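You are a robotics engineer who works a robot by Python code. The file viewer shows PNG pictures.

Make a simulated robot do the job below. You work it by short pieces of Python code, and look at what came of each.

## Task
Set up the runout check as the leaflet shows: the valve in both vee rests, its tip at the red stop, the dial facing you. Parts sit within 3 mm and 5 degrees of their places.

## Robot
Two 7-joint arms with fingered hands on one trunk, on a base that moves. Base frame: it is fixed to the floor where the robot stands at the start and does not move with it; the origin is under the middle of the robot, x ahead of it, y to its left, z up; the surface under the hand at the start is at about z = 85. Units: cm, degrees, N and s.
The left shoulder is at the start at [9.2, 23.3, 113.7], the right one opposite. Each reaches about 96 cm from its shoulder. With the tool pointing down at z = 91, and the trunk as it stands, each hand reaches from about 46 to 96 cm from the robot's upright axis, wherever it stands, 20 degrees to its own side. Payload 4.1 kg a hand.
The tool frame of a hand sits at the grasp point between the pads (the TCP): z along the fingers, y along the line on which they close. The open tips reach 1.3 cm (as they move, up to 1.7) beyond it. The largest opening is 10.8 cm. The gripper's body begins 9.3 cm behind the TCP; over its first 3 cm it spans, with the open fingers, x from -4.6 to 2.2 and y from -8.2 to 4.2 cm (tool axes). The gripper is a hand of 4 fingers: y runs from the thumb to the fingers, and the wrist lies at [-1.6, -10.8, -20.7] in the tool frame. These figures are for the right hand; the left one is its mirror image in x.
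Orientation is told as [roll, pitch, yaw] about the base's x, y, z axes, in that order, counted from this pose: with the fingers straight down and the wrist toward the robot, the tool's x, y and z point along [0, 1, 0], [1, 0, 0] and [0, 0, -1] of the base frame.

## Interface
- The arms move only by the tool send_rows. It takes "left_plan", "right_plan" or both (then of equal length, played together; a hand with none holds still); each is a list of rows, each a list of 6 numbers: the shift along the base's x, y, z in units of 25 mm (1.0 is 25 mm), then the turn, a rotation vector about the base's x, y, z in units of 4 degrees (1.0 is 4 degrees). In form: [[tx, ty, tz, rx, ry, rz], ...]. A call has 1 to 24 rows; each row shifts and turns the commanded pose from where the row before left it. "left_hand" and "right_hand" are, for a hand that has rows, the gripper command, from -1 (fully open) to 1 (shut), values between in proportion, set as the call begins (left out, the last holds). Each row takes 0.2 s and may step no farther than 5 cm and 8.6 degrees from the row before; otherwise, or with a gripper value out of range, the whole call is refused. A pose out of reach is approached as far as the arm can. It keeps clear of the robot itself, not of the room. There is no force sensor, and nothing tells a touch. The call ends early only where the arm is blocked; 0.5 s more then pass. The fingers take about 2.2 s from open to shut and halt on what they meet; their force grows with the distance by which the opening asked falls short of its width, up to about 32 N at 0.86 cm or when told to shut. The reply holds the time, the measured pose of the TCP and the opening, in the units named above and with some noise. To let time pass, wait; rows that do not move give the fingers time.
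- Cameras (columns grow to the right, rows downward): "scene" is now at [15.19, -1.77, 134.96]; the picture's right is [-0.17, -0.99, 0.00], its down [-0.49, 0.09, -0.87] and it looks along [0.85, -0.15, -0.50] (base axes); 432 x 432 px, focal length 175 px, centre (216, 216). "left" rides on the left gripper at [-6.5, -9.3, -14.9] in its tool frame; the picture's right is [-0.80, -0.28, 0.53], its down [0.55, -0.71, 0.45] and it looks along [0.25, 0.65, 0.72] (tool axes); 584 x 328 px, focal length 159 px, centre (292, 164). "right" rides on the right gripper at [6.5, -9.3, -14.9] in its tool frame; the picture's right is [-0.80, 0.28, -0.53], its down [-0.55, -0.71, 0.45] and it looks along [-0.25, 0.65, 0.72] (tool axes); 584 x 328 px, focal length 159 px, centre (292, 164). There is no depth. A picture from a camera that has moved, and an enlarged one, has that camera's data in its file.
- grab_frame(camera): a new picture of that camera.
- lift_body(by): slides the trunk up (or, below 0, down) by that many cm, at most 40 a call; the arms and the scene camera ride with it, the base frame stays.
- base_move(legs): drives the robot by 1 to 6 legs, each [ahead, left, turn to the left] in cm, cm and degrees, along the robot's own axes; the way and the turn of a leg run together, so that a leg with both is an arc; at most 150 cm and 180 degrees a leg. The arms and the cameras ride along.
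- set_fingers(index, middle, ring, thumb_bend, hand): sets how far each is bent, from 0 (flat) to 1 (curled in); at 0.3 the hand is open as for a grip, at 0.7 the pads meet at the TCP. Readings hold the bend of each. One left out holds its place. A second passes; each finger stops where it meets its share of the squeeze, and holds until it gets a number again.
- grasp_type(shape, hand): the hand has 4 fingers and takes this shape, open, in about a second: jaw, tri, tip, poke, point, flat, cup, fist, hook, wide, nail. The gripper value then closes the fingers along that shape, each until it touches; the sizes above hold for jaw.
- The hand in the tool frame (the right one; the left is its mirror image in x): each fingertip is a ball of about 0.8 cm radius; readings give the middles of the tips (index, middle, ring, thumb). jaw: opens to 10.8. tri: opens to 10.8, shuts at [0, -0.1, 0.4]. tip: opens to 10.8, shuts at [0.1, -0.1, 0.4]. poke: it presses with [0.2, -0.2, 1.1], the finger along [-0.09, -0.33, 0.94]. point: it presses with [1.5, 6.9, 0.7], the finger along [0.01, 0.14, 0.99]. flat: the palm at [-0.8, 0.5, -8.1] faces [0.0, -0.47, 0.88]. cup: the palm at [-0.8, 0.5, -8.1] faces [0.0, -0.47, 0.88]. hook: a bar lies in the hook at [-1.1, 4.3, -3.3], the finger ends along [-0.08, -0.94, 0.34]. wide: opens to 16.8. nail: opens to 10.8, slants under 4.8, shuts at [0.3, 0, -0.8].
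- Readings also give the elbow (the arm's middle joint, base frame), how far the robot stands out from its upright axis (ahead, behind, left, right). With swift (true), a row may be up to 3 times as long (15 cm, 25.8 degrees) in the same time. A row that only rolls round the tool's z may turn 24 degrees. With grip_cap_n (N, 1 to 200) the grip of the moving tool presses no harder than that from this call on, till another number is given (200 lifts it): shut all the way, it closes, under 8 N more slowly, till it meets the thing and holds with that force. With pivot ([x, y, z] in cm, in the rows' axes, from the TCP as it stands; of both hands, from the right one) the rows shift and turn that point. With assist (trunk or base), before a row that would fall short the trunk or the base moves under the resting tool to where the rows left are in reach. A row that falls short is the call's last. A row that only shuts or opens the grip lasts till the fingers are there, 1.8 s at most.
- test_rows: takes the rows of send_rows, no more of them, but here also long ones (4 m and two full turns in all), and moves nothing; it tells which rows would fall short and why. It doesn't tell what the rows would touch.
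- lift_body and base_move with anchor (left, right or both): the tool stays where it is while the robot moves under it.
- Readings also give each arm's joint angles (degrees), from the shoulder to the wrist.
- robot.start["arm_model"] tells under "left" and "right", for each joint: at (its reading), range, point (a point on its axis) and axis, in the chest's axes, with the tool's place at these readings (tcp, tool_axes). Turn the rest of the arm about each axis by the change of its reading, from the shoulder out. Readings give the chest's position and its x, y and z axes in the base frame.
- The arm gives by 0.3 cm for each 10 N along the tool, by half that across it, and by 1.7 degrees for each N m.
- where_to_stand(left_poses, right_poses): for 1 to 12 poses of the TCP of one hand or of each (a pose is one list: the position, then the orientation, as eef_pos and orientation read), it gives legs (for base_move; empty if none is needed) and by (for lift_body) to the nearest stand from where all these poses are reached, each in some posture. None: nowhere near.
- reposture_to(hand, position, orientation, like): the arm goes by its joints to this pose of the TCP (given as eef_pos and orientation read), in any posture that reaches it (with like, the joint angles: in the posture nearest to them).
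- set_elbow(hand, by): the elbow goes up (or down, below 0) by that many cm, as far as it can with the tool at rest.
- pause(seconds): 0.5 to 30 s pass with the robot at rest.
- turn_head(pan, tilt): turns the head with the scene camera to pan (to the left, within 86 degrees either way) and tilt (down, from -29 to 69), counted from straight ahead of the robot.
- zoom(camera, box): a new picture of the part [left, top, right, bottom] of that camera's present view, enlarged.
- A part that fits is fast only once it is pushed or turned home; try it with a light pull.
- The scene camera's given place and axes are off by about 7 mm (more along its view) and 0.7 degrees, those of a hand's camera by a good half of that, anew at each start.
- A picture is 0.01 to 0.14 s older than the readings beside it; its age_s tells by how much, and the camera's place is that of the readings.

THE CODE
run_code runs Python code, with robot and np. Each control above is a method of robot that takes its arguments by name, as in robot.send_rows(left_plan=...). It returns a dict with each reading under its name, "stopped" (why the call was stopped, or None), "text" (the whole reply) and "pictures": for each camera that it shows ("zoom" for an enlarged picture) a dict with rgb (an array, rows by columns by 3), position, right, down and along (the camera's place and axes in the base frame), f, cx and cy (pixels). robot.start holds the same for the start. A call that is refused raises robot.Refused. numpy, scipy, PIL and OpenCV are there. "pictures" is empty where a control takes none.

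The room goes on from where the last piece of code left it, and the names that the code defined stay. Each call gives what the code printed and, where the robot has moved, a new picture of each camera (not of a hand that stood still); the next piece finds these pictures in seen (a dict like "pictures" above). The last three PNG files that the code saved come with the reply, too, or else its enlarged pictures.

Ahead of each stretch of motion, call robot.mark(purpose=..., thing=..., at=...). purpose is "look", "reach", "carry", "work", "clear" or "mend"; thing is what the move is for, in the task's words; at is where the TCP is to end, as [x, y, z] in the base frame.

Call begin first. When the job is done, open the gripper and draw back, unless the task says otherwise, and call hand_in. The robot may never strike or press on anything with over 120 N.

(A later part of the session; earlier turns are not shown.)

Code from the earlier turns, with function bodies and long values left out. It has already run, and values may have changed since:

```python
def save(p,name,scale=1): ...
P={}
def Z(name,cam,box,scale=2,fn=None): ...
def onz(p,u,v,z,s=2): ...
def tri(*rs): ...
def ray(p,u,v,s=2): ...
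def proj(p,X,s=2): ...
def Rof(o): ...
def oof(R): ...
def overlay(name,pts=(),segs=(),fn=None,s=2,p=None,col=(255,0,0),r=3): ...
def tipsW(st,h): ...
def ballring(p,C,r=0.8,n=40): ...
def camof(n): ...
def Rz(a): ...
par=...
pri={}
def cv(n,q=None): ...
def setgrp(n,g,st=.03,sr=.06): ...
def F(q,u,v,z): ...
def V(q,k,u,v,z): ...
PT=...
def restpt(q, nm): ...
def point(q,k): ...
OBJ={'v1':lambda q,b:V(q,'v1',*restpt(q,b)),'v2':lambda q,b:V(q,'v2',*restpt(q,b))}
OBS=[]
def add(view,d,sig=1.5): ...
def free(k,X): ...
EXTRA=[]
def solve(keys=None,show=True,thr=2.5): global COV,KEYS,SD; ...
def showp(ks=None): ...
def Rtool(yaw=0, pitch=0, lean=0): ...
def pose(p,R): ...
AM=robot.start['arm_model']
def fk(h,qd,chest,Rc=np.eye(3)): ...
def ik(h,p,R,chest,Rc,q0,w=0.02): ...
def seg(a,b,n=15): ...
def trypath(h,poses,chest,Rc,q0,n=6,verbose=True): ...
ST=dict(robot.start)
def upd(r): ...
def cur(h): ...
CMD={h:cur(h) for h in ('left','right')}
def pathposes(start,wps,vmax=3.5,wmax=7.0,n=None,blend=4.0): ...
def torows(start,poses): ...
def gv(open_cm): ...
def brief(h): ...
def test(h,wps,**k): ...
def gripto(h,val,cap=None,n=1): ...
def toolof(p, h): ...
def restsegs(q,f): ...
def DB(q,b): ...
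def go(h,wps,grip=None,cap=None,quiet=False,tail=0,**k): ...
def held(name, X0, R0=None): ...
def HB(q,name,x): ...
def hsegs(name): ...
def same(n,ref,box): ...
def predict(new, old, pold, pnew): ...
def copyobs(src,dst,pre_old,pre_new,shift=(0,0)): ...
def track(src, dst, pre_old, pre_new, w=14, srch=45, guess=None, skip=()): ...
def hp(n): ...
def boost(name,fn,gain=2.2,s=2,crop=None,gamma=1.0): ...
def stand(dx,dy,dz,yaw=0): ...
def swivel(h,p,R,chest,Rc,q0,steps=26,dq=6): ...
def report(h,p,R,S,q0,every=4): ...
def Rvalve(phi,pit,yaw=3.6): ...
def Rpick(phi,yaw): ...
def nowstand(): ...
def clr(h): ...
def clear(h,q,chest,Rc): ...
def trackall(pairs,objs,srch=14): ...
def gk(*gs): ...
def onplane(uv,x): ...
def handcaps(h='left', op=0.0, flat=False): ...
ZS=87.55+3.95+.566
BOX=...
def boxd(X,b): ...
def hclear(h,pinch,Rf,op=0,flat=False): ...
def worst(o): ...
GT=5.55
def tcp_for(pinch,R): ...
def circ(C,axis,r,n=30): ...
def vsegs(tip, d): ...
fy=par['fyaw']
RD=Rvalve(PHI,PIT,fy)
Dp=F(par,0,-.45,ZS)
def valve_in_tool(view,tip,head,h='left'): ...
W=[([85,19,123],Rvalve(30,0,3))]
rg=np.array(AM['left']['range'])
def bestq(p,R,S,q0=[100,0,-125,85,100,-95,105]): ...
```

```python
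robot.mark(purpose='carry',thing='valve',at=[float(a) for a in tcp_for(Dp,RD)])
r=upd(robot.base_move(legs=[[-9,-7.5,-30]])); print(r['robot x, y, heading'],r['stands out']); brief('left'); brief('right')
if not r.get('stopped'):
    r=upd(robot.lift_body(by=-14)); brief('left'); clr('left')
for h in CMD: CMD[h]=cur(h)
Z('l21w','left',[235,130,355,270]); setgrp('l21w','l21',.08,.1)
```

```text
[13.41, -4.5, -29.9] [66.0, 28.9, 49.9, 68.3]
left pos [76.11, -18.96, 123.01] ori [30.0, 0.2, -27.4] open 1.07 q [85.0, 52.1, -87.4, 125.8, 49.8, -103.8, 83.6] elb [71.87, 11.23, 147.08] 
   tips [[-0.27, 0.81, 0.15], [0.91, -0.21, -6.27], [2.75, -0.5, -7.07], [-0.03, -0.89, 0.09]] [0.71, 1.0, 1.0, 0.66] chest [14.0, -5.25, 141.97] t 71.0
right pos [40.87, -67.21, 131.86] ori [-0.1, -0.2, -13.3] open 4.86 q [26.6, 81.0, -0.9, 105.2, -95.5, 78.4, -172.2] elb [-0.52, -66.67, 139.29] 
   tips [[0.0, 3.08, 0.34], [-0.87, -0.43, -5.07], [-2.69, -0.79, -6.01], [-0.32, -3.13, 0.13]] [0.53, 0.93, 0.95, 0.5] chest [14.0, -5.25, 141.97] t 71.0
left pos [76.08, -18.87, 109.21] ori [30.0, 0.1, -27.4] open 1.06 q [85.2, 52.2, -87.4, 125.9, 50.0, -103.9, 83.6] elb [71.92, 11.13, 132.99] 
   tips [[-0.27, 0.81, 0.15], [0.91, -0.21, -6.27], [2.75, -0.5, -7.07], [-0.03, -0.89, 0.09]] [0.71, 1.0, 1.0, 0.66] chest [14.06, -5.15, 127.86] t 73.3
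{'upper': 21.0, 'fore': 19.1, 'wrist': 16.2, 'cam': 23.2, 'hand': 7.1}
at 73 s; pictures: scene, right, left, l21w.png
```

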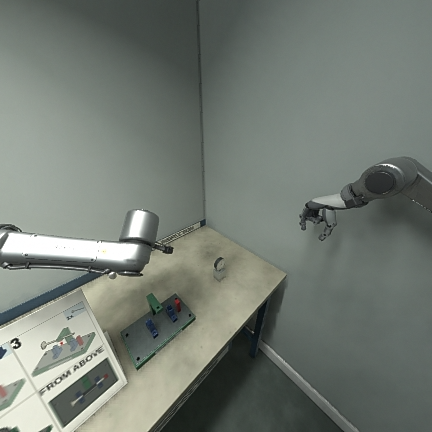

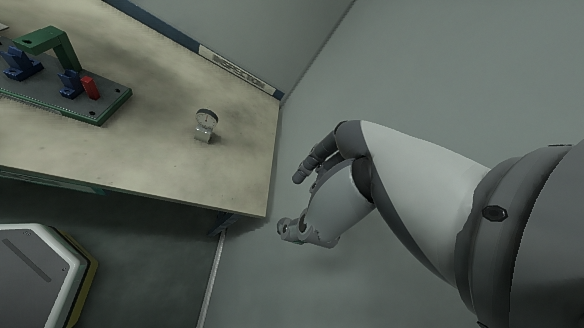

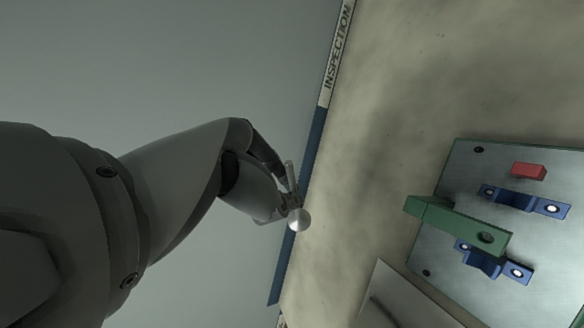

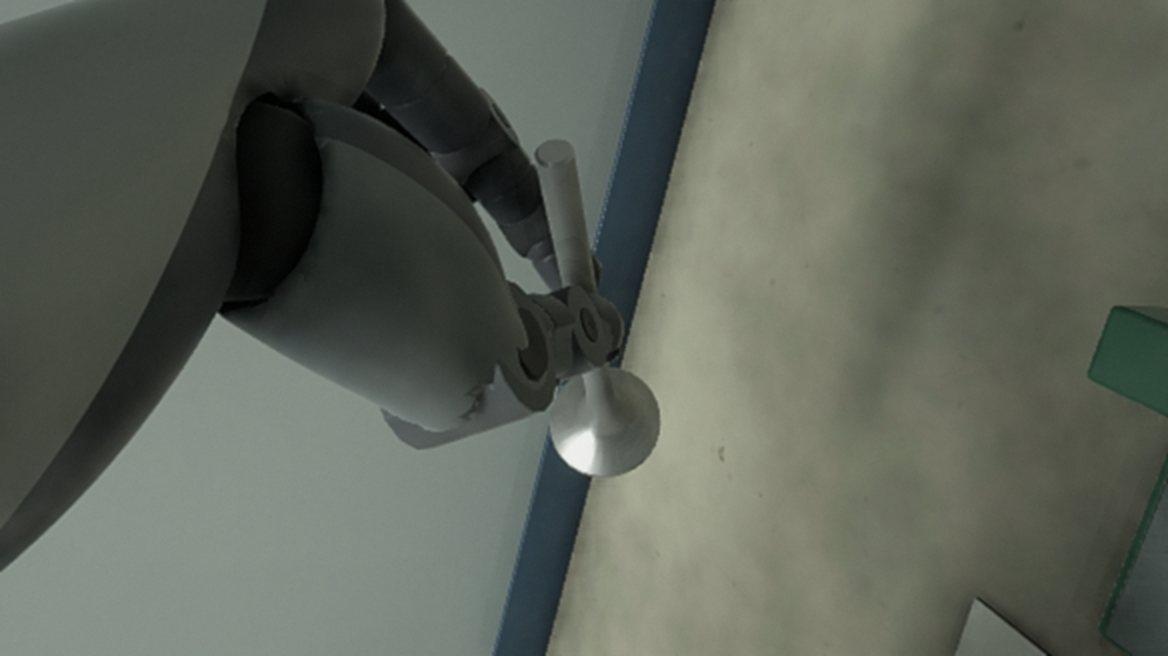

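```python
valve_in_tool('l21w',(554,153),(605,422))
Z('s21f','scene',[118,288,200,370]); Z('l21f','left',[400,130,584,328]); Z('r21f','right',[0,20,140,130])
setgrp('s21f','s21',.15,.15); setgrp('l21f','l21'); setgrp('r21f','r21',.15,.15)
held('hL',[0,3.71,87.56]); OBJ['hL']=lambda q,b:HB(q,'hL',restpt(q,b))
for n in ['s21f','l21f','r21f']: overlay(n,[point(par,k) for k in PT]+[point(par,h+':'+k) for h in('hL','hR') for k in('t++','t--','t-+','t+-')],p=cv(n),r=4)
PV=np.array([-.12,.01,.235])
def Dpose(u,v,dz,phi,pit=-4,dyaw=0):
    R=Rvalve(phi,pit,par['fyaw']+dyaw); return F(par,u,v,ZS+dz)-R@PV,R
W=[Dpose(-2,-1,14,52,dyaw=-8),Dpose(-5.5,-.3,7,63),Dpose(-5,-.3,1.3,64)]
q=trypath('left',W+[Dpose(0,-.4,1.1,65),Dpose(0,-.4,0,60)],*nowstand(),ST['left_joint angles'],n=10)
r=test('left',W+[Dpose(0,-.4,1.1,65),Dpose(0,-.4,0,60)],vmax=2.6,wmax=4.5,blend=1)
```

```text
l21w tip [-2.634  0.183 -4.71 ] dir [ 0.453 -0.033  0.891] phi 63.0 out of plane -1.9 pinch [-0.117  0.001  0.233]
[ 61.894 -22.64  106.305] err 0.0/0.0 [ 106.   21. -105.  110.   95. -113.  111.] elb [ 64. -11. 140.] wr [ 51. -37. 121.] {'upper': 20.6, 'fore': 19.0, 'wrist': 16.6, 'cam': 24.6, 'hand': 8.1}
[ 58.374 -22.2    99.28 ] err 0.0/0.0 [ 102.    8. -113.   98.  104. -113.  112.] elb [ 60. -17. 134.] wr [ 49. -40. 111.] {'upper': 27.0, 'fore': 26.8, 'wrist': 23.2, 'cam': 34.8, 'hand': 12.0}
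[ 58.873 -22.173  93.577] err 0.0/0.0 [  96.    4. -117.   91.  100. -111.  110.] elb [ 59. -18. 129.] wr [ 50. -41. 105.] {'upper': 24.0, 'fore': 24.0, 'wrist': 22.4, 'cam': 33.6, 'hand': 11.8}
[ 63.87  -21.968  93.374] err 0.0/0.0 [  95.    6. -120.   86.   96. -110.  103.] elb [ 60. -17. 128.] wr [ 55. -41. 104.] {'upper': 22.6, 'fore': 22.4, 'wrist': 22.1, 'cam': 32.4, 'hand': 11.8}
[ 63.87  -21.949  92.288] err 0.0/0.0 [  95.    8. -119.   89.   95. -107.  107.] elb [ 61. -16. 129.] wr [ 55. -40. 105.] {'upper': 22.1, 'fore': 21.8, 'wrist': 21.6, 'cam': 32.3, 'hand': 11.9}
17 every row is in reach
left fingertips at the last pose, as now bent (base frame): [[64.6, -21.9, 91.8], [64.2, -27.0, 96.1], [64.0, -26.8, 98.1], [62.9, -22.1, 92.1]]
at 73 s; pictures: scene, s21f.png, l21f.png, r21f.png
```

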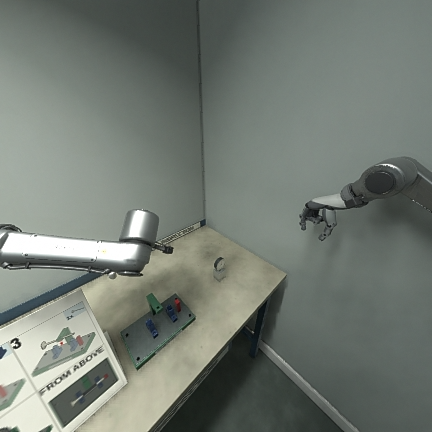

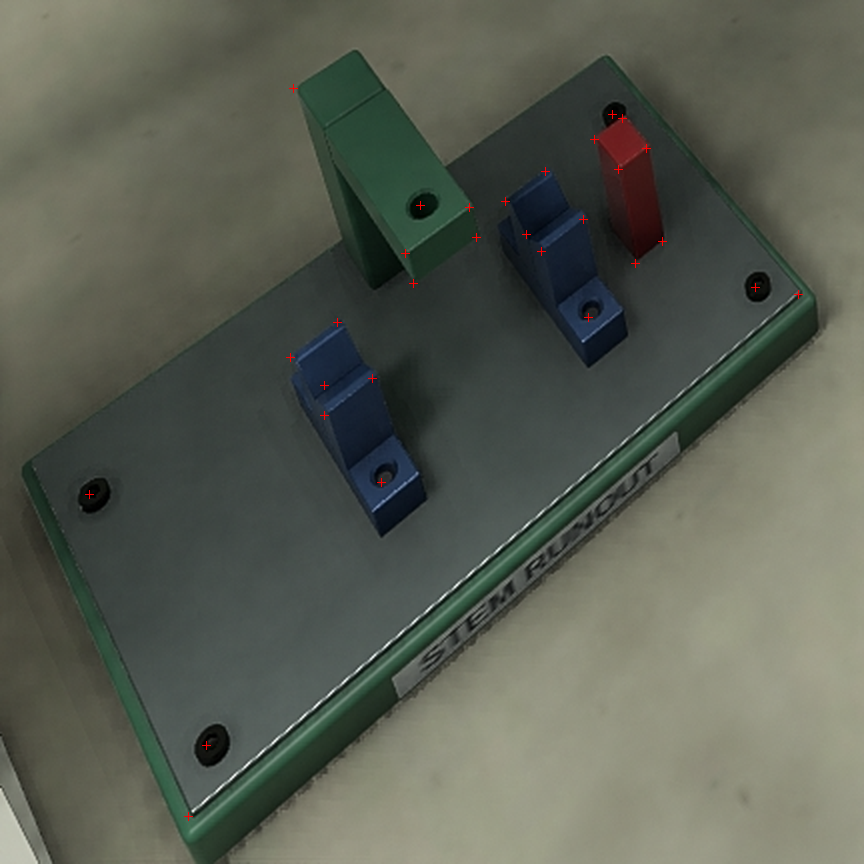

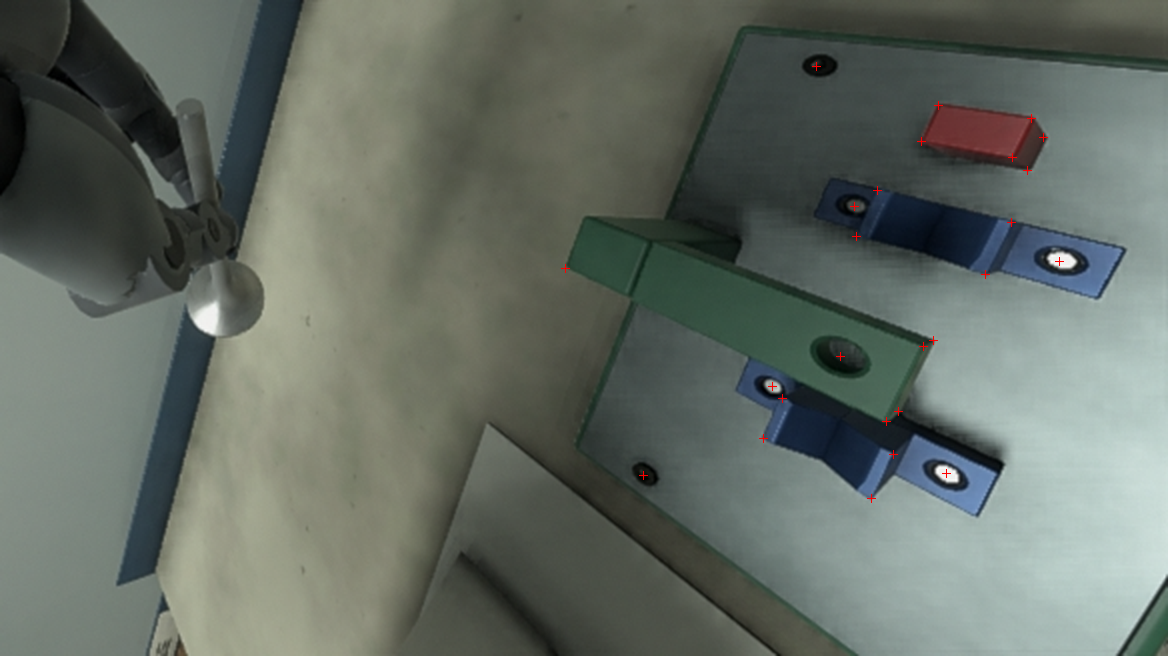

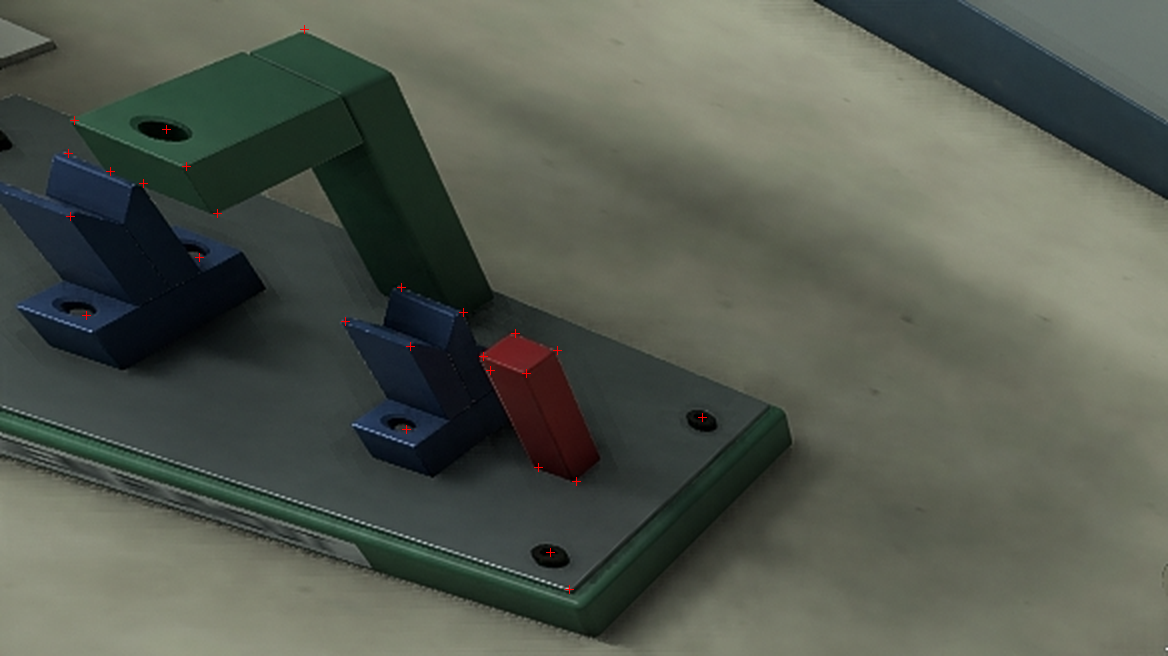

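```python
add('s21f',{'hole':(424,205),'scrLF':(212,743),'scrLB':(93,493),'scrRF':(758,285),'armTLF':(407,251),'armTRF':(472,207),'armBLF':(415,282),'armBRF':(477,237),'plLF':(191,815),'plRF':(802,292),'stopTLF':(621,168),'stopTRF':(649,147),'stopTRB':(625,117),'stopTLB':(597,138),'stopBLF':(638,261),'stopBRF':(663,241),'postTLB':(297,89),'hL:h-':(383,476),'hR:h-':(590,310),'hL:t-+':(327,413),'hL:t--':(375,376),'hL:t++':(292,357),'hL:t+-':(340,322),'hR:t-+':(543,250),'hR:t--':(586,218),'hR:t++':(507,200),'hR:t+-':(548,170),'hL:b-+':(381,537),'hL:b--':(426,497),'hR:b-+':(589,368),'hR:b--':(627,333)},1.8)
add('l21f',{'hole':(841,356),'pinLF':(947,473),'pinLB':(772,385),'pinRF':(1062,260),'pinRB':(855,205),'scrRB':(820,65),'scrLB':(645,474),'postTLB':(566,267),'armTLF':(887,422),'armTRF':(925,347)},2)
add('r21f',{'hole':(162,128),'armTLF':(75,121),'armTRF':(185,167),'armBRF':(214,213),'scrRF':(550,552),'scrRB':(702,417),'plRF':(572,591),'stopTLF':(482,356),'stopTRF':(525,373),'stopTRB':(557,351),'stopTLB':(515,333),'postTLB':(304,30),'hL:h-':(74,307),'hR:h-':(399,423),'hL:t--':(68,217),'hR:t--':(409,347),'hR:t-+':(345,321)},2)
for k,v in dict(hLr0=0,hLr1=0,hLr2=0,hRr0=0,hRr1=0,hRr2=0).items(): pri[k]=(0,.4)
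solve(); showp(hp('hL')+hp('hR')+['fx','fy','fyaw','zp','zarmb','sv1','H','hv'])
r=go('left',[Dpose(-2,-1,14,52,dyaw=-8),Dpose(-5.5,-.3,7,63),Dpose(-5,-.3,1.3,64)],vmax=2.6,wmax=4.5,blend=2.5,tail=1); clr('left')
Z('l22w','left',[235,130,355,270]); setgrp('l22w','l22',.08,.1); Z('s22f','scene',[118,288,200,370]); setgrp('s22f','s22',.1,.1); Z('r22f','right',[0,20,140,130]); setgrp('r22f','r22',.1,.1)
```

```text
rms 0.5793152816994108
  big l12b h12:s+- [3.154 6.4  ]
hLu=-0.01(0.04) hLv=3.71(0.03) hLz=87.59(0.08) hLr0=-0.10(0.31) hLr1=0.01(0.36) hLr2=0.22(0.37) hRu=0.01(0.01) hRv=-3.69(0.01) hRz=87.55(0.07) hRr0=-0.12(0.17) hRr1=-0.09(0.16) hRr2=-0.03(0.18) fx=63.83(0.04) fy=-21.41(0.04) fyaw=3.53(0.07) zp=87.52(0.07) zarmb=95.02(0.07) sv1=-6.14(0.01) H=4.81(0.02) hv=3.95(0.02)
left pos [58.82, -22.3, 93.52] ori [64.2, 4.1, 3.8] open 1.06 q [100.5, 0.9, -122.2, 91.3, 105.4, -104.9, 109.4] elb [57.24, -19.7, 131.42] 
   tips [[-0.27, 0.81, 0.15], [0.91, -0.21, -6.27], [2.75, -0.5, -7.07], [-0.03, -0.89, 0.09]] [0.71, 1.0, 1.0, 0.66] chest [13.86, -5.37, 128.05] t 76.8
   err [-0.054 -0.125 -0.057] [0.193 0.113 0.258]
{'upper': 27.6, 'fore': 27.5, 'wrist': 22.3, 'cam': 33.6, 'hand': 11.7}
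at 77 s; pictures: scene, left, l22w.png, s22f.png, r22f.png
```

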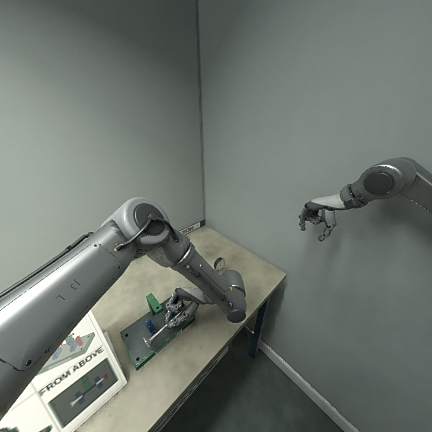

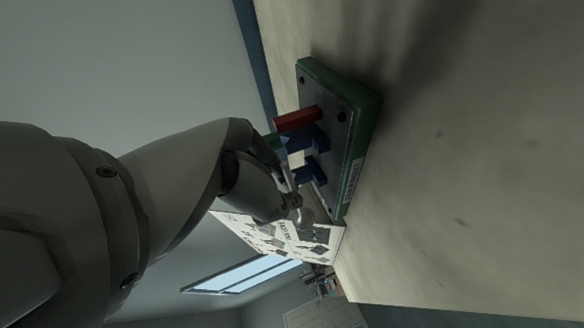

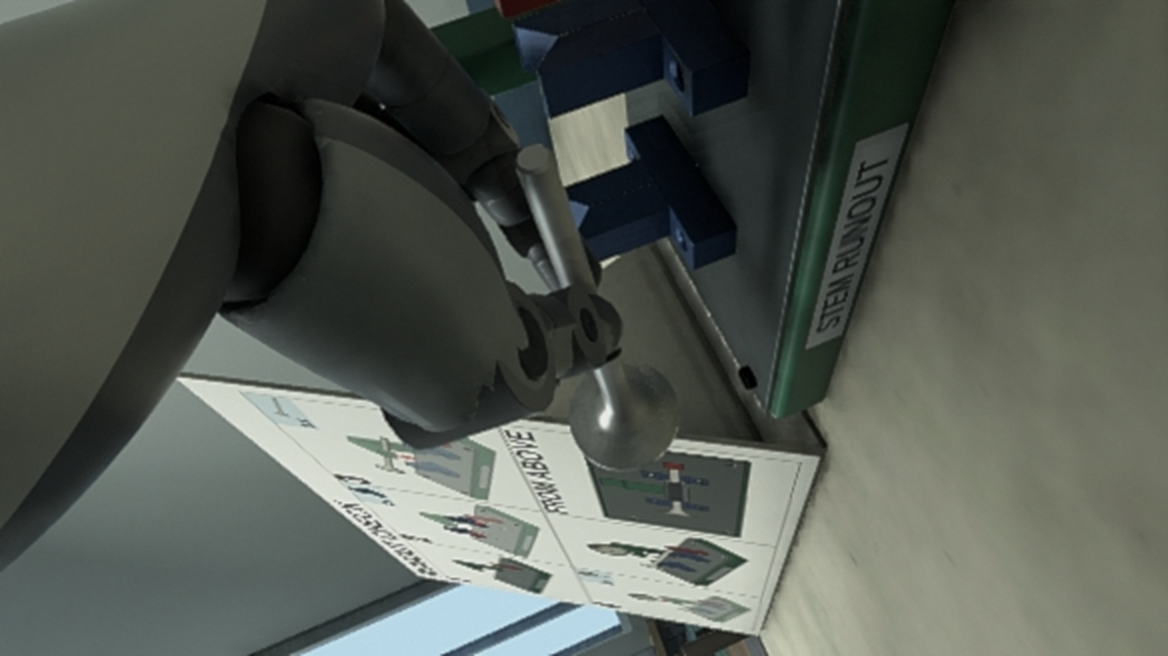

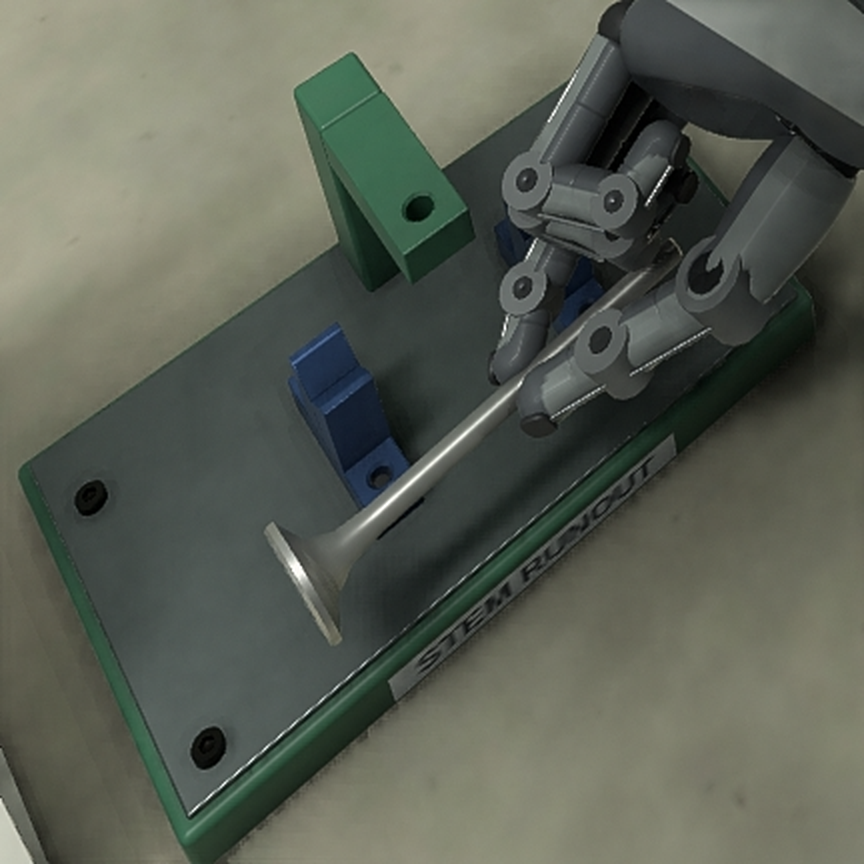

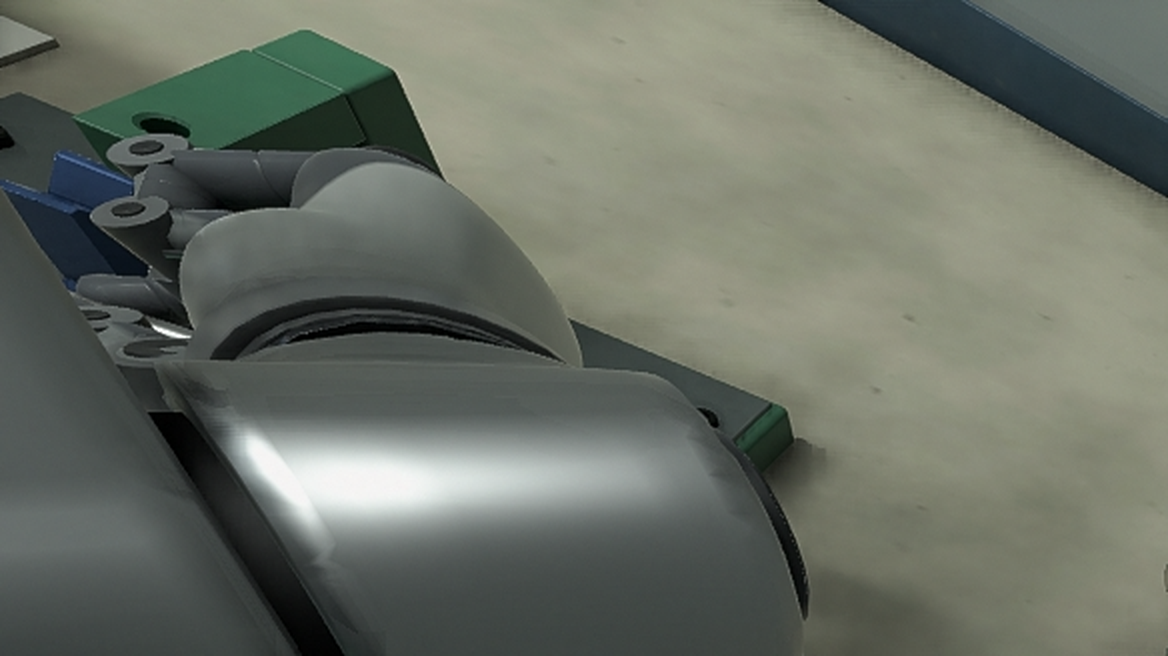

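```python
Z('l22f','left',[255,45,395,225]); setgrp('l22f','l22'); boost('l22f','a.png',2.2,gamma=.8)
trackall([('s21f','s22f'),('r21f','r22f')],[('',''),('hL','hL')],srch=12)
def toF(X): return Rz(par['fyaw']).T@(np.array(X)-[par['fx'],par['fy'],0])
def mkvalve(n,tip,pitch=0,yaw=0):
    par.update({n+'u':tip[0],n+'v':tip[1],n+'z':tip[2],n+'p':pitch,n+'y':yaw})
    OBJ[n]=lambda q,b,n=n:VP(q,n,{'tip':0,'head':q['vl']-.3,'rim':q['vl']-.15,'face':q['vl']}[b])
def vdir(q,n): return Rz(q[n+'y'])@np.array([0,np.cos(np.radians(q[n+'p'])),np.sin(np.radians(q[n+'p']))])
def VP(q,n,s_): return F(q,*(np.array([q[n+'u'],q[n+'v'],q[n+'z']])+vdir(q,n)*s_))
def vk(n): return [n+a for a in 'uvzpy']
def online(view,n,uvs,sig=1.5):
    def e(q,C):
        c=C.get(view) or cv(view,q); a=proj(c,VP(q,n,0)); b=proj(c,VP(q,n,q['vl'])); t=(b-a)/np.linalg.norm(b-a)
        return [((np.array(uv)-a)@[-t[1],t[0]])/sig for uv in uvs]
    EXTRA.append(e)
mkvalve('va22',[-5,-5.9,93.8],-4)
add('l22w',{'va22:tip':(533,159),'va22:head':(624,415)},2); add('s22f',{'va22:rim':(303,583),'va22:tip':(676,246)},3)
online('s22f','va22',[(400,499),(500,405),(600,313)])
solve(vk('va22')+gk('l22','s22','r22')); showp(vk('va22'))
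valve_in_tool('l22w',(533,159),(624,415))
pt,Rt=toolof(P['l22w'],'left')
for nm,a,b in [('ringPIP',(527,181),(147,149)),('ringDIP',(612,200),(128,209)),('thumbIP',(600,339),(95,315)),('thumbMCP',(707,277),(150,351))]:
    X,e=tri(ray(cv('s22f'),*a),ray(cv('r22f'),*b)); print(nm,'tool',Rt.T@(X-pt),'fix',toF(X)-[0,0,ZS],e)
def vsegsF(n): a=VP(par,n,0); return vsegs(a,VP(par,n,1)-a)
overlay('s22f',[],vsegsF('va22'),p=cv('s22f'),fn='b.png')
```

```text
tracked {'s22f': 11, 'r22f': 4}
rms 0.6004444698067106
  big l12b h12:s+- [3.154 6.4  ]
  big r22f hole [11.746  4.391]
va22u=-4.67(0.07) va22v=-5.89(0.05) va22z=93.51(0.09) va22p=-3.42(0.34) va22y=2.80(0.33)
l22w tip [-2.273  0.142 -4.88 ] dir [ 0.376 -0.032  0.926] phi 67.9 out of plane -1.9 pinch [-0.185 -0.038  0.26 ]
ringPIP tool [ 4.007  1.622 -3.846] fix [-2.946 -2.361  6.556] [0.02, 0.02]
ringDIP tool [ 3.564 -0.939 -5.198] fix [-5.484 -3.776  6.922] [0.04, 0.04]
thumbIP tool [ 0.773 -1.704 -2.08 ] fix [-6.523 -2.177  3.119] [0.0, 0.0]
thumbMCP tool [ 1.057 -3.547 -5.38 ] fix [-8.236 -5.033  4.93 ] [0.05, 0.05]
at 77 s; pictures: l22f.png, a.png, b.png
```

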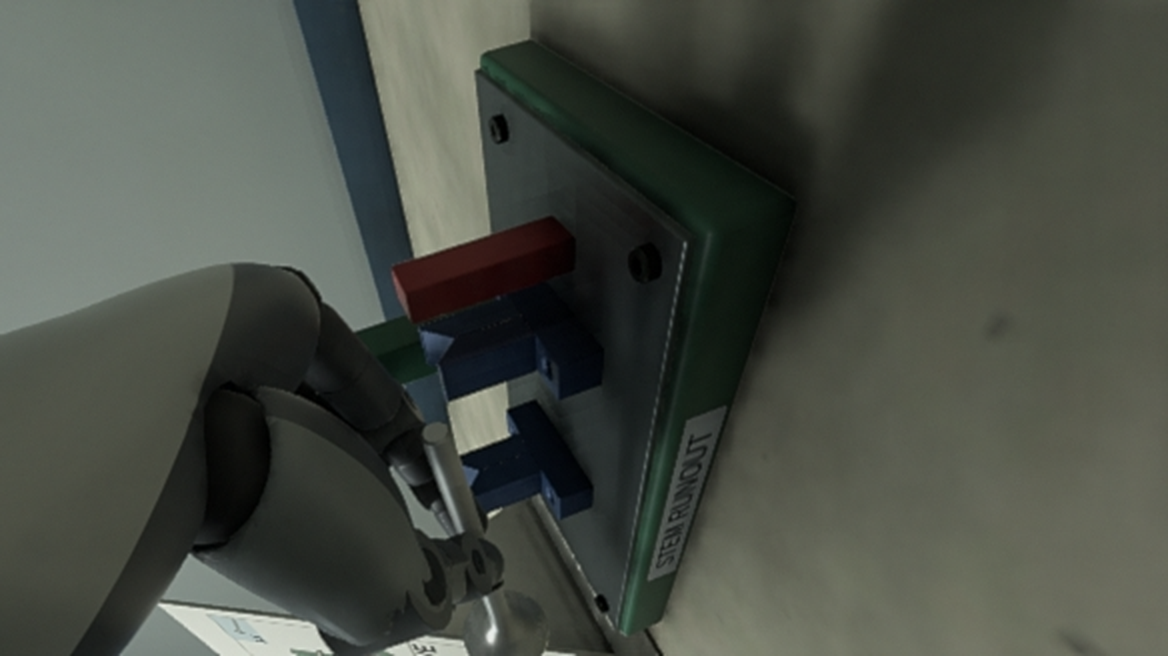

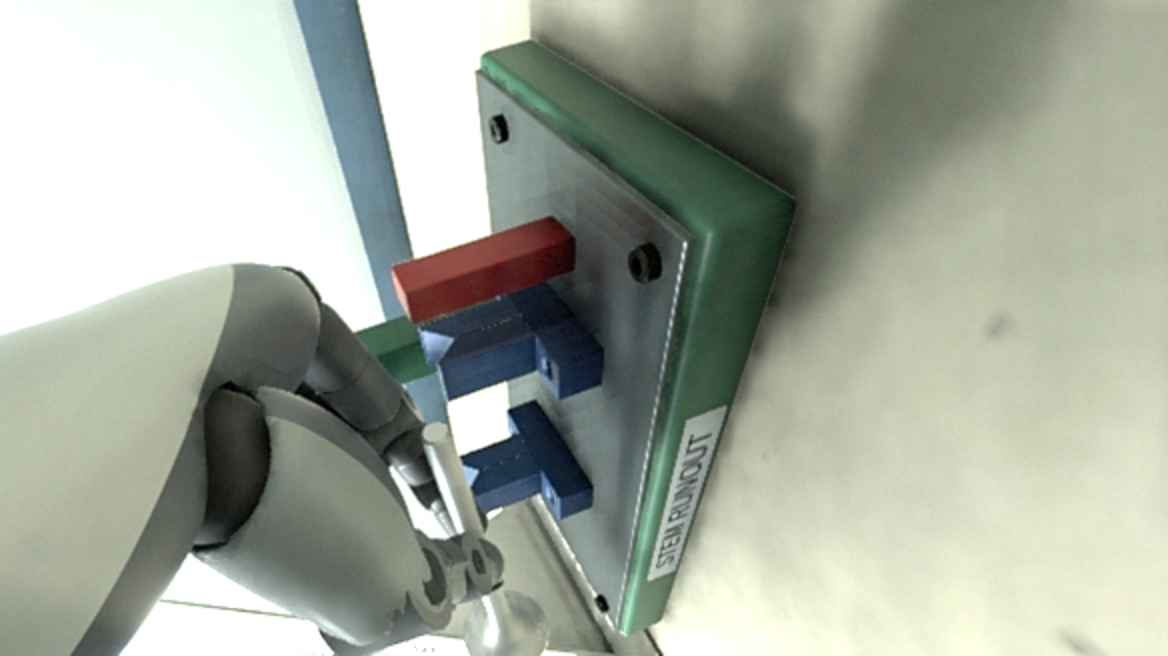

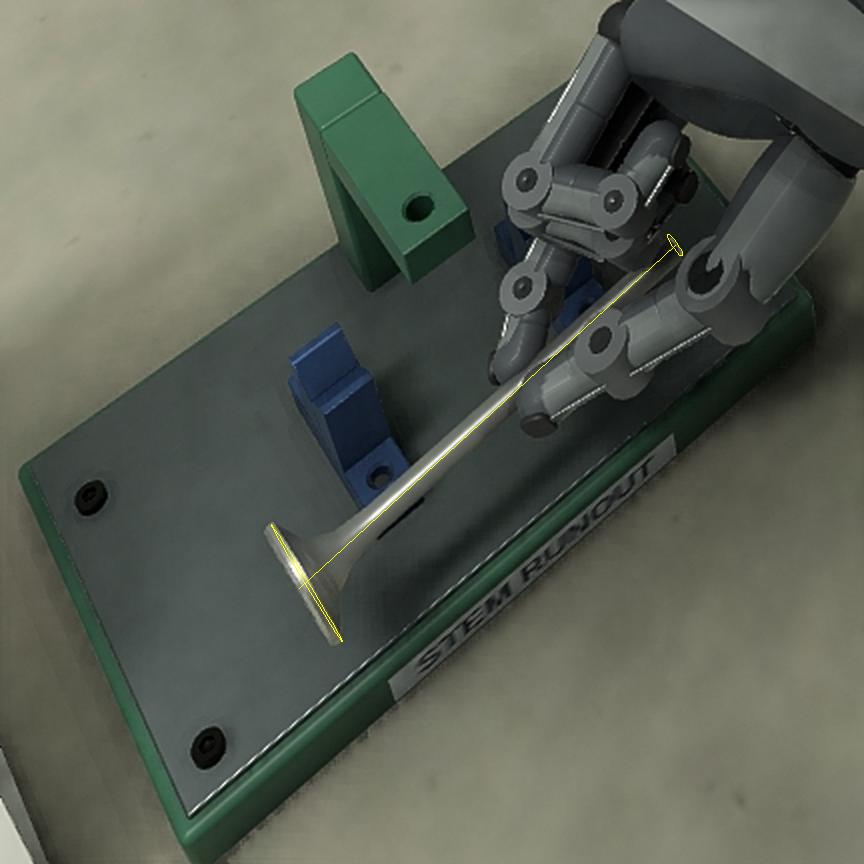

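```python
OBS[:]=[o for o in OBS if not(o[0]=='r22f' and o[1]=='hole') and not(o[0]=='l12b' and o[1]=='h12:s+-')]
c=cv('s22f'); pt,Rt=toolof(P['l22w'],'left')
print('idxDIP',onplane((522,288),.5),'midPIP',onplane((522,222),2.0))
def cylpts(C,r,hl):
    t=np.linspace(0,2*np.pi,20,endpoint=False); return np.array([[C[0]+x,C[1]+r*np.cos(a),C[2]+r*np.sin(a)] for x in(-hl,0,hl) for a in t])
def lefthand(op=0):
    caps=[('itip',[-.27,.81+op,.15],[-.3,1.95+op*.85,-1.05],.72),('imid',[-.3,1.95+op*.85,-1.05],[-.6,2.7+op*.45,-3.85],.75),('iprox',[-.6,2.7+op*.45,-3.85],[-1,3.5,-8.3],.9),
      ('ttip',[-.03,-.89-op,.15],[-.15,-1.7-op*.75,-2.08],.78),('tmid',[-.15,-1.7-op*.75,-2.08],[-.15,-3.55-op*.3,-5.38],.85),('tmeta',[-.15,-3.55-op*.3,-5.38],[-.2,-2.8,-10],1.6),
      ('mid',[1.15,2.6,-3.4],[1,-.1,-4],.85),('mid',[1.15,2.6,-3.4],[1,3.5,-8.3],.85),('ring',[3.1,1.9,-3.85],[2.7,-.9,-4.8],.8),('palm',[-1,3,-9.3],[3.6,3,-9.6],1.5)]
    X=[];r_=[];n=[]
    for nm,a,b,rr in caps:
        for x in seg(np.array(a),np.array(b),9): X.append(x);r_.append(rr);n.append(nm)
    for nm,C,rr,hl in [('iDIP',[-.3,1.95+op*.85,-1.05],.7,.82),('iPIP',[-.6,2.7+op*.45,-3.85],.8,.9),('tIP',[-.18,-1.7-op*.75,-2.08],.88,.97),('tMCP',[-.15,-3.55-op*.3,-5.38],1.05,1.2),('mPIP',[1.15,2.6,-3.4],.8,.9),('rPIP',[3.1,1.9,-3.85],.8,.9)]:
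        for x in cylpts(C,rr,hl): X.append(x);r_.append(0);n.append(nm)
    return np.array(X),np.array(r_),np.array(n)
PV=np.array([-.18,-.03,.26]); ZS=92.07
def lclear(u,v,dz,phi,pit,op=0,dyaw=-2.5):
    X,r_,n=lefthand(op); X=np.array([u,v,ZS+dz])+(X-PV)@Rvalve(phi,pit,dyaw).T; out=[]
    for k,b in BOX.items():
        d=boxd(X,b)-r_; i=d.argmin(); out.append((round(float(d[i]),2),k,str(n[i])))
    return sorted(out)[:2]
for pit in (-4,-10,-15):
    print('pit',pit)
    print('  entry',[lclear(u,-.3,1.25,65.5,pit) for u in(-2,0)])
    for phi in (54,58,62): print('  final',phi,lclear(0,-.55,0,phi,pit),'open',lclear(0,-.55,0,phi,pit,.7))
```

```text
idxDIP [ 0.5    1.857 -1.173] midPIP [ 2.     2.335 -2.627]
pit -4
  entry [[(0.64, 'arm', 'iDIP'), (0.82, 'towR', 'iDIP')], [(0.28, 'arm', 'tIP'), (0.93, 'towR', 'iDIP')]]
  final 54 [(0.25, 'towR', 'tIP'), (0.28, 'arm', 'ring')] open [(0.28, 'arm', 'ring'), (0.38, 'towR', 'tIP')]
  final 58 [(0.15, 'towR', 'tIP'), (0.57, 'arm', 'ring')] open [(0.3, 'towR', 'tIP'), (0.57, 'arm', 'ring')]
  final 62 [(-0.01, 'towR', 'tIP'), (0.82, 'arm', 'rPIP')] open [(0.23, 'towR', 'tIP'), (0.82, 'arm', 'rPIP')]
pit -10
  entry [[(0.58, 'towR', 'imid'), (0.79, 'arm', 'iDIP')], [(0.16, 'arm', 'ttip'), (0.8, 'towR', 'iDIP')]]
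  final 54 [(0.22, 'arm', 'ring'), (0.31, 'towR', 'tIP')] open [(0.22, 'arm', 'ring'), (0.44, 'towR', 'tIP')]
  final 58 [(0.18, 'towR', 'tIP'), (0.44, 'arm', 'rPIP')] open [(0.34, 'towR', 'tIP'), (0.44, 'arm', 'rPIP')]
  final 62 [(0.07, 'towR', 'tIP'), (0.67, 'arm', 'rPIP')] open [(0.25, 'towR', 'tIP'), (0.67, 'arm', 'rPIP')]
pit -15
  entry [[(0.34, 'towR', 'iPIP'), (0.69, 'stop', 'iprox')], [(0.07, 'arm', 'ttip'), (0.7, 'towR', 'iDIP')]]
  final 54 [(0.11, 'arm', 'rPIP'), (0.36, 'towR', 'tIP')] open [(0.11, 'arm', 'rPIP'), (0.51, 'towR', 'tIP')]
  final 58 [(0.22, 'towR', 'tIP'), (0.26, 'arm', 'rPIP')] open [(0.26, 'arm', 'rPIP'), (0.39, 'towR', 'tIP')]
  final 62 [(0.13, 'towR', 'tIP'), (0.59, 'arm', 'rPIP')] open [(0.3, 'towR', 'tIP'), (0.59, 'arm', 'rPIP')]
at 77 s; pictures: none, as the robot has not moved
```

```python
meas=toF(VP(par,'va22',GT)); cmdp=toF(CMD['left'][0]+CMD['left'][1]@PV); OFF=meas-cmdp; print(meas,cmdp,OFF)
OFF=OFF*.8
def Dpose(u,v,dz,phi,pit=-5,dyaw=-2.5):
    R=Rvalve(phi,pit,par['fyaw']+dyaw); return F(par,*(np.array([u,v,ZS+dz])-OFF))-R@PV,R
pts=[(-2.6,-.35,1.2,66.5),(-.7,-.35,1.15,66.5),(0,-.35,.6,63.5)]
for p_ in pts: print(p_,lclear(*p_,-5))
r=go('left',[Dpose(*p_) for p_ in pts],vmax=.8,wmax=2,blend=.3,tail=1)
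Z('l23w','left',[235,130,355,270]); setgrp('l23w','l23',.08,.1); Z('s23f','scene',[118,288,200,370]); setgrp('s23f','s23',.1,.1)
Z('l23f','left',[262,125,372,235]); setgrp('l23f','l23'); boost('l23f','l23f.png',2.2,gamma=.8)
```

```text
[-4.94  -0.352 93.179] [-5.044 -0.304 93.304] [ 0.105 -0.048 -0.125]
(-2.6, -0.35, 1.2, 66.5) [(0.69, 'towR', 'iDIP'), (0.77, 'arm', 'iDIP')]
(-0.7, -0.35, 1.15, 66.5) [(0.66, 'towR', 'imid'), (0.67, 'arm', 'ttip')]
(0, -0.35, 0.6, 63.5) [(0.53, 'towR', 'iDIP'), (0.71, 'arm', 'tIP')]
left pos [63.89, -21.86, 92.86] ori [63.6, 5.0, 1.1] open 1.06 q [99.6, 3.8, -125.5, 89.6, 99.6, -101.7, 103.0] elb [58.78, -17.84, 131.12] 
   tips [[-0.27, 0.81, 0.15], [0.91, -0.21, -6.27], [2.75, -0.5, -7.07], [-0.03, -0.89, 0.09]] [0.71, 1.0, 1.0, 0.66] chest [13.88, -5.38, 128.08] t 79.1
   err [ 0.066  0.018 -0.183] [0.1   0.002 0.063]
at 79 s; pictures: scene, left, l23w.png, s23f.png, l23f.png
```

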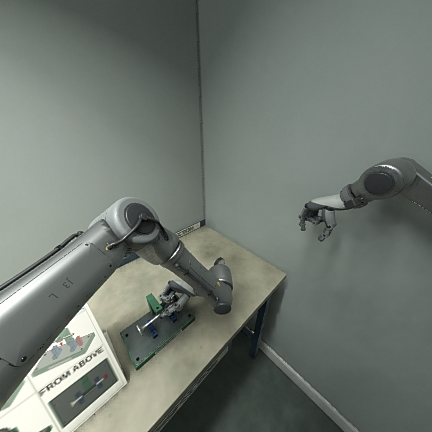

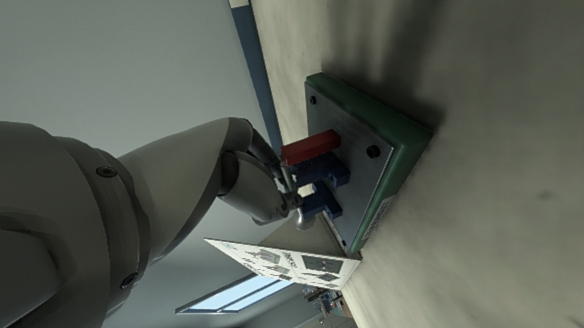

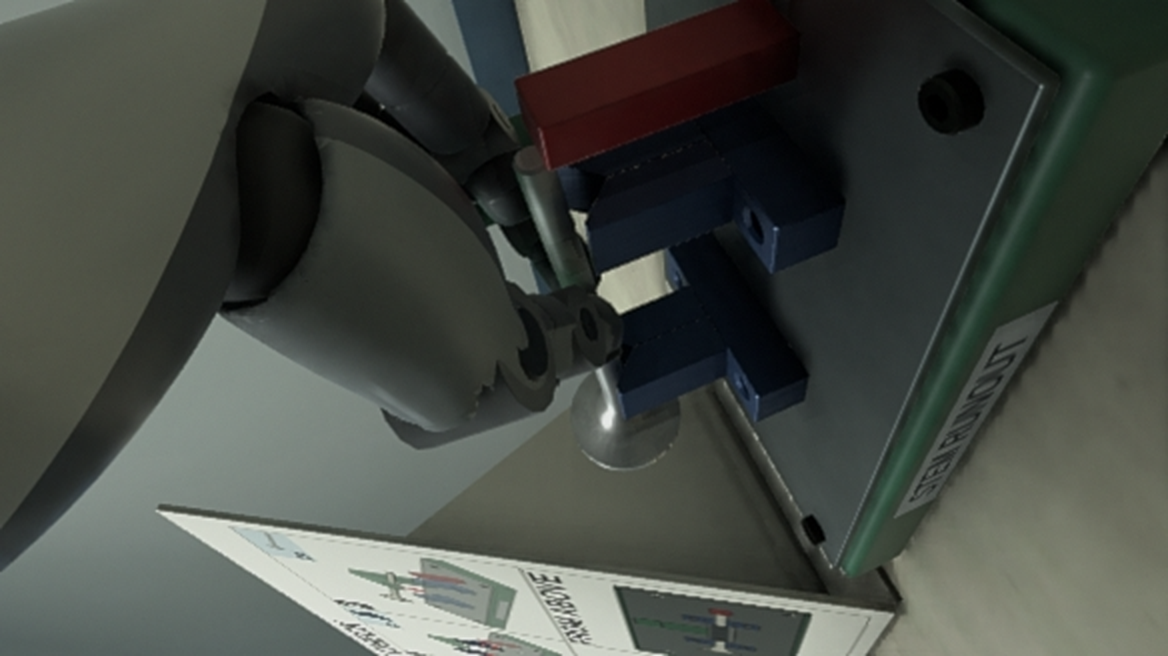

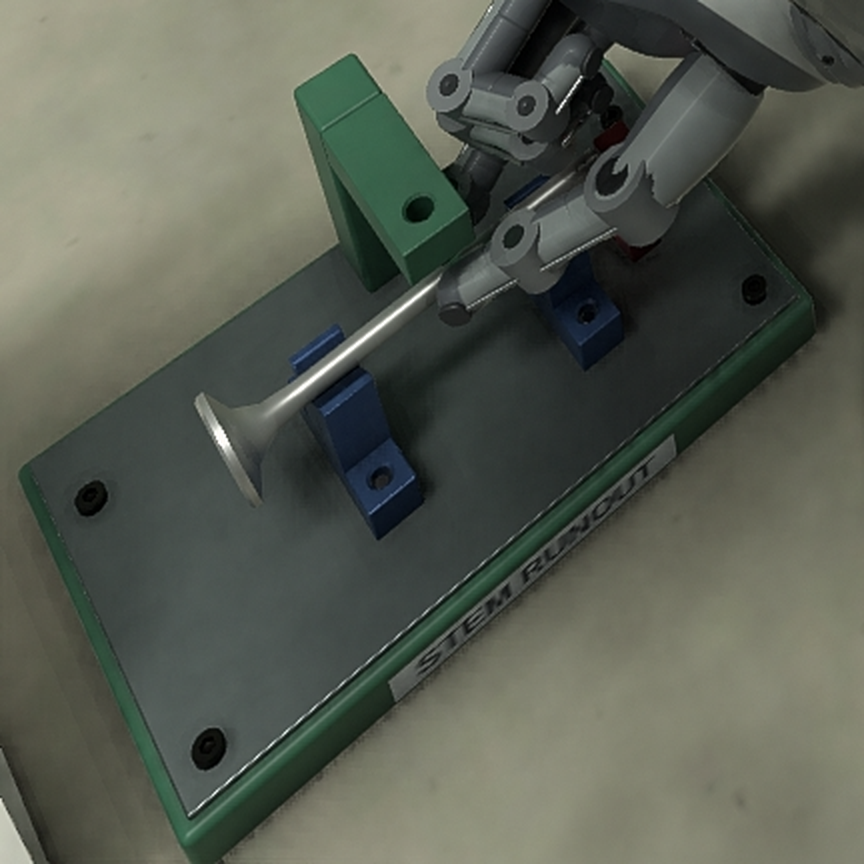

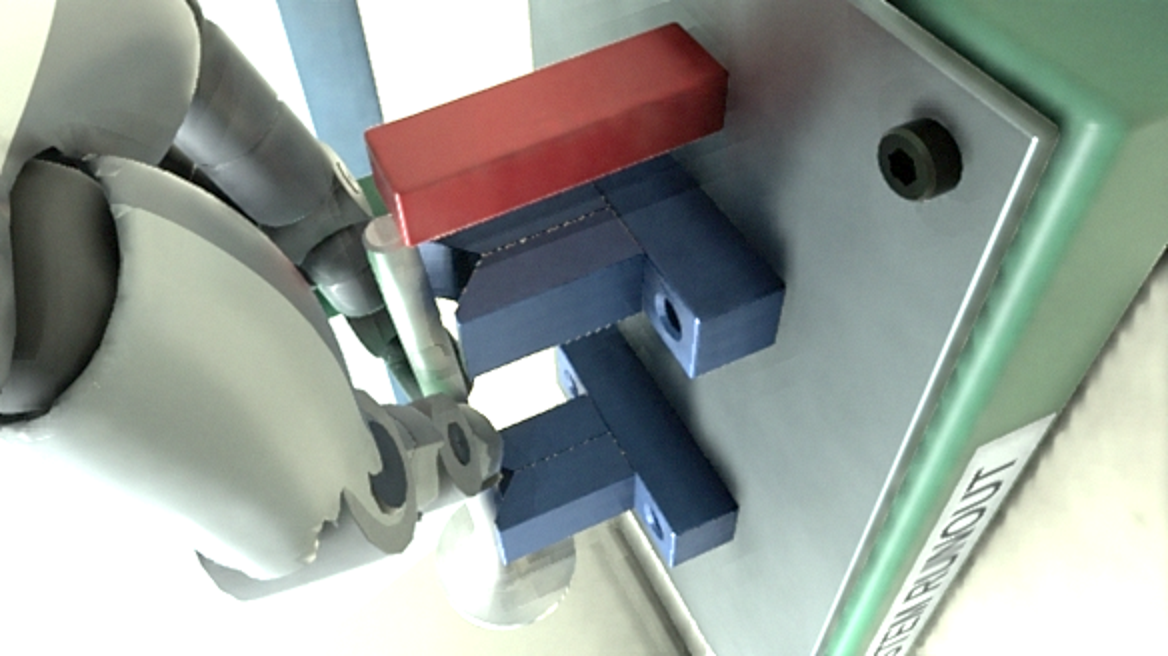

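```python
add('l23f',{'stopTRB':(363,130),'stopTRF':(395,196),'stopTLF':(406,247),'stopBLF':(723,129),'stopBRF':(728,70),'scrRF':(900,164),'hR:f-+':(695,379),'hR:f--':(699,319),'hR:b--':(786,285),'hR:b-+':(776,342),'hR:t--':(458,318),'hR:t-+':(470,376),'hR:s--':(645,253),'hL:t--':(498,528),'hL:t-+':(506,565),'hL:f-+':(674,567),'hL:f--':(677,535),'hL:b--':(739,504),'hL:b-+':(734,538),'hL:s--':(635,473)},2)
trackall([('s22f','s23f')],[('',''),('hL','hL')],srch=8)
mkvalve('va23',[0,-5.9,93],-4)
add('l23w',{'va23:tip':(531,160),'va23:head':(626,416)},2); add('l23f',{'va23:tip':(385,233),'va23:head':(508,559)},2.5); add('s23f',{'va23:rim':(228,449)},2)
online('s23f','va23',[(320,376),(400,313),(560,186)])
solve(vk('va23')+gk('l23','s23')); showp(vk('va23')); print('pinch',toF(VP(par,'va23',GT))-[0,0,ZS],'at left vee',toF(VP(par,'va23',10.3))-[0,0,ZS])
showp(gk('l23','s23'))
overlay('s23f',[point(par,k) for k in PT],vsegsF('va23'),p=cv('s23f'),fn='b.png')
```

```text
tracked {'s23f': 8}
rms 0.5982123585867799
  big l23f hR:t-- [3.436 6.099]
va23u=0.02(0.05) va23v=-5.79(0.05) va23z=93.01(0.03) va23p=-3.82(0.28) va23y=0.14(0.28)
pinch [ 0.004 -0.249  0.566] at left vee [-0.007  4.49   0.249]
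gl23t0=-0.03(0.03) gl23t1=0.03(0.03) gl23t2=-0.08(0.04) gl23r0=0.38(0.11) gl23r1=0.03(0.09) gl23r2=-0.08(0.08) gs23t0=-0.01(0.08) gs23t1=0.04(0.08) gs23t2=-0.00(0.08) gs23r0=0.05(0.07) gs23r1=-0.01(0.06) gs23r2=-0.01(0.08)
at 79 s; pictures: b.png
```

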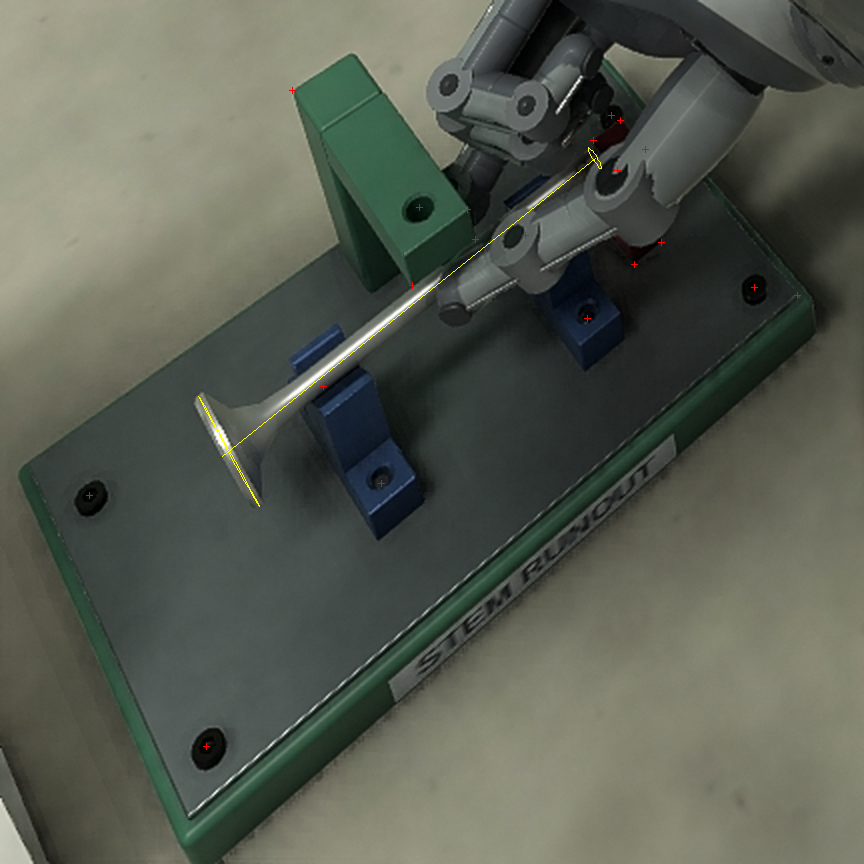

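```python
meas=toF(VP(par,'va23',GT)); cmdp=toF(CMD['left'][0]+CMD['left'][1]@PV); OFF=meas-cmdp; print(OFF)
print(lclear(0,-.5,.0,58,-5))
r=go('left',[Dpose(0,-.38,.2,61.5),Dpose(0,-.5,0.0,58)],vmax=.25,wmax=1.5,blend=.1,tail=1)
def look_valve(k,prev):
    Z(f'l{k}f','left',[262,125,372,235]); setgrp(f'l{k}f',f'l{k}',.12,.25); boost(f'l{k}f',f'l{k}f.png',2.2,gamma=.8)
    Z(f's{k}f','scene',[118,288,200,370]); setgrp(f's{k}f',f's{k}',.1,.1)
    trackall([(f's{prev}f',f's{k}f'),(f'l{prev}f',f'l{k}f')],[('',''),('hL','hL'),('hR','hR')],srch=12)
    solve(gk(f'l{k}',f's{k}'),show=False)
look_valve(24,23)
mkvalve('vaT',[0,par['sv1'],ZS])
overlay('s24f',[point(par,k) for k in PT],vsegsF('vaT'),p=cv('s24f'),fn='b.png')
```

```text
[ 0.088  0.063 -0.134]
[(0.17, 'towR', 'tIP'), (0.52, 'arm', 'ring')]
left pos [63.89, -22.1, 92.48] ori [58.0, 5.0, 1.1] open 1.08 q [100.2, 6.1, -124.4, 92.8, 97.9, -98.2, 107.4] elb [59.54, -17.01, 132.06] 
   tips [[-0.27, 0.81, 0.15], [0.91, -0.21, -6.27], [2.75, -0.5, -7.07], [-0.03, -0.89, 0.09]] [0.71, 1.0, 1.0, 0.66] chest [13.88, -5.34, 128.08] t 80.8
   err [ 0.054  0.001 -0.011] [-0.    -0.     0.072]
tracked {'s24f': 8, 'l24f': 13}
at 81 s; pictures: scene, left, l24f.png, s24f.png, b.png
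```

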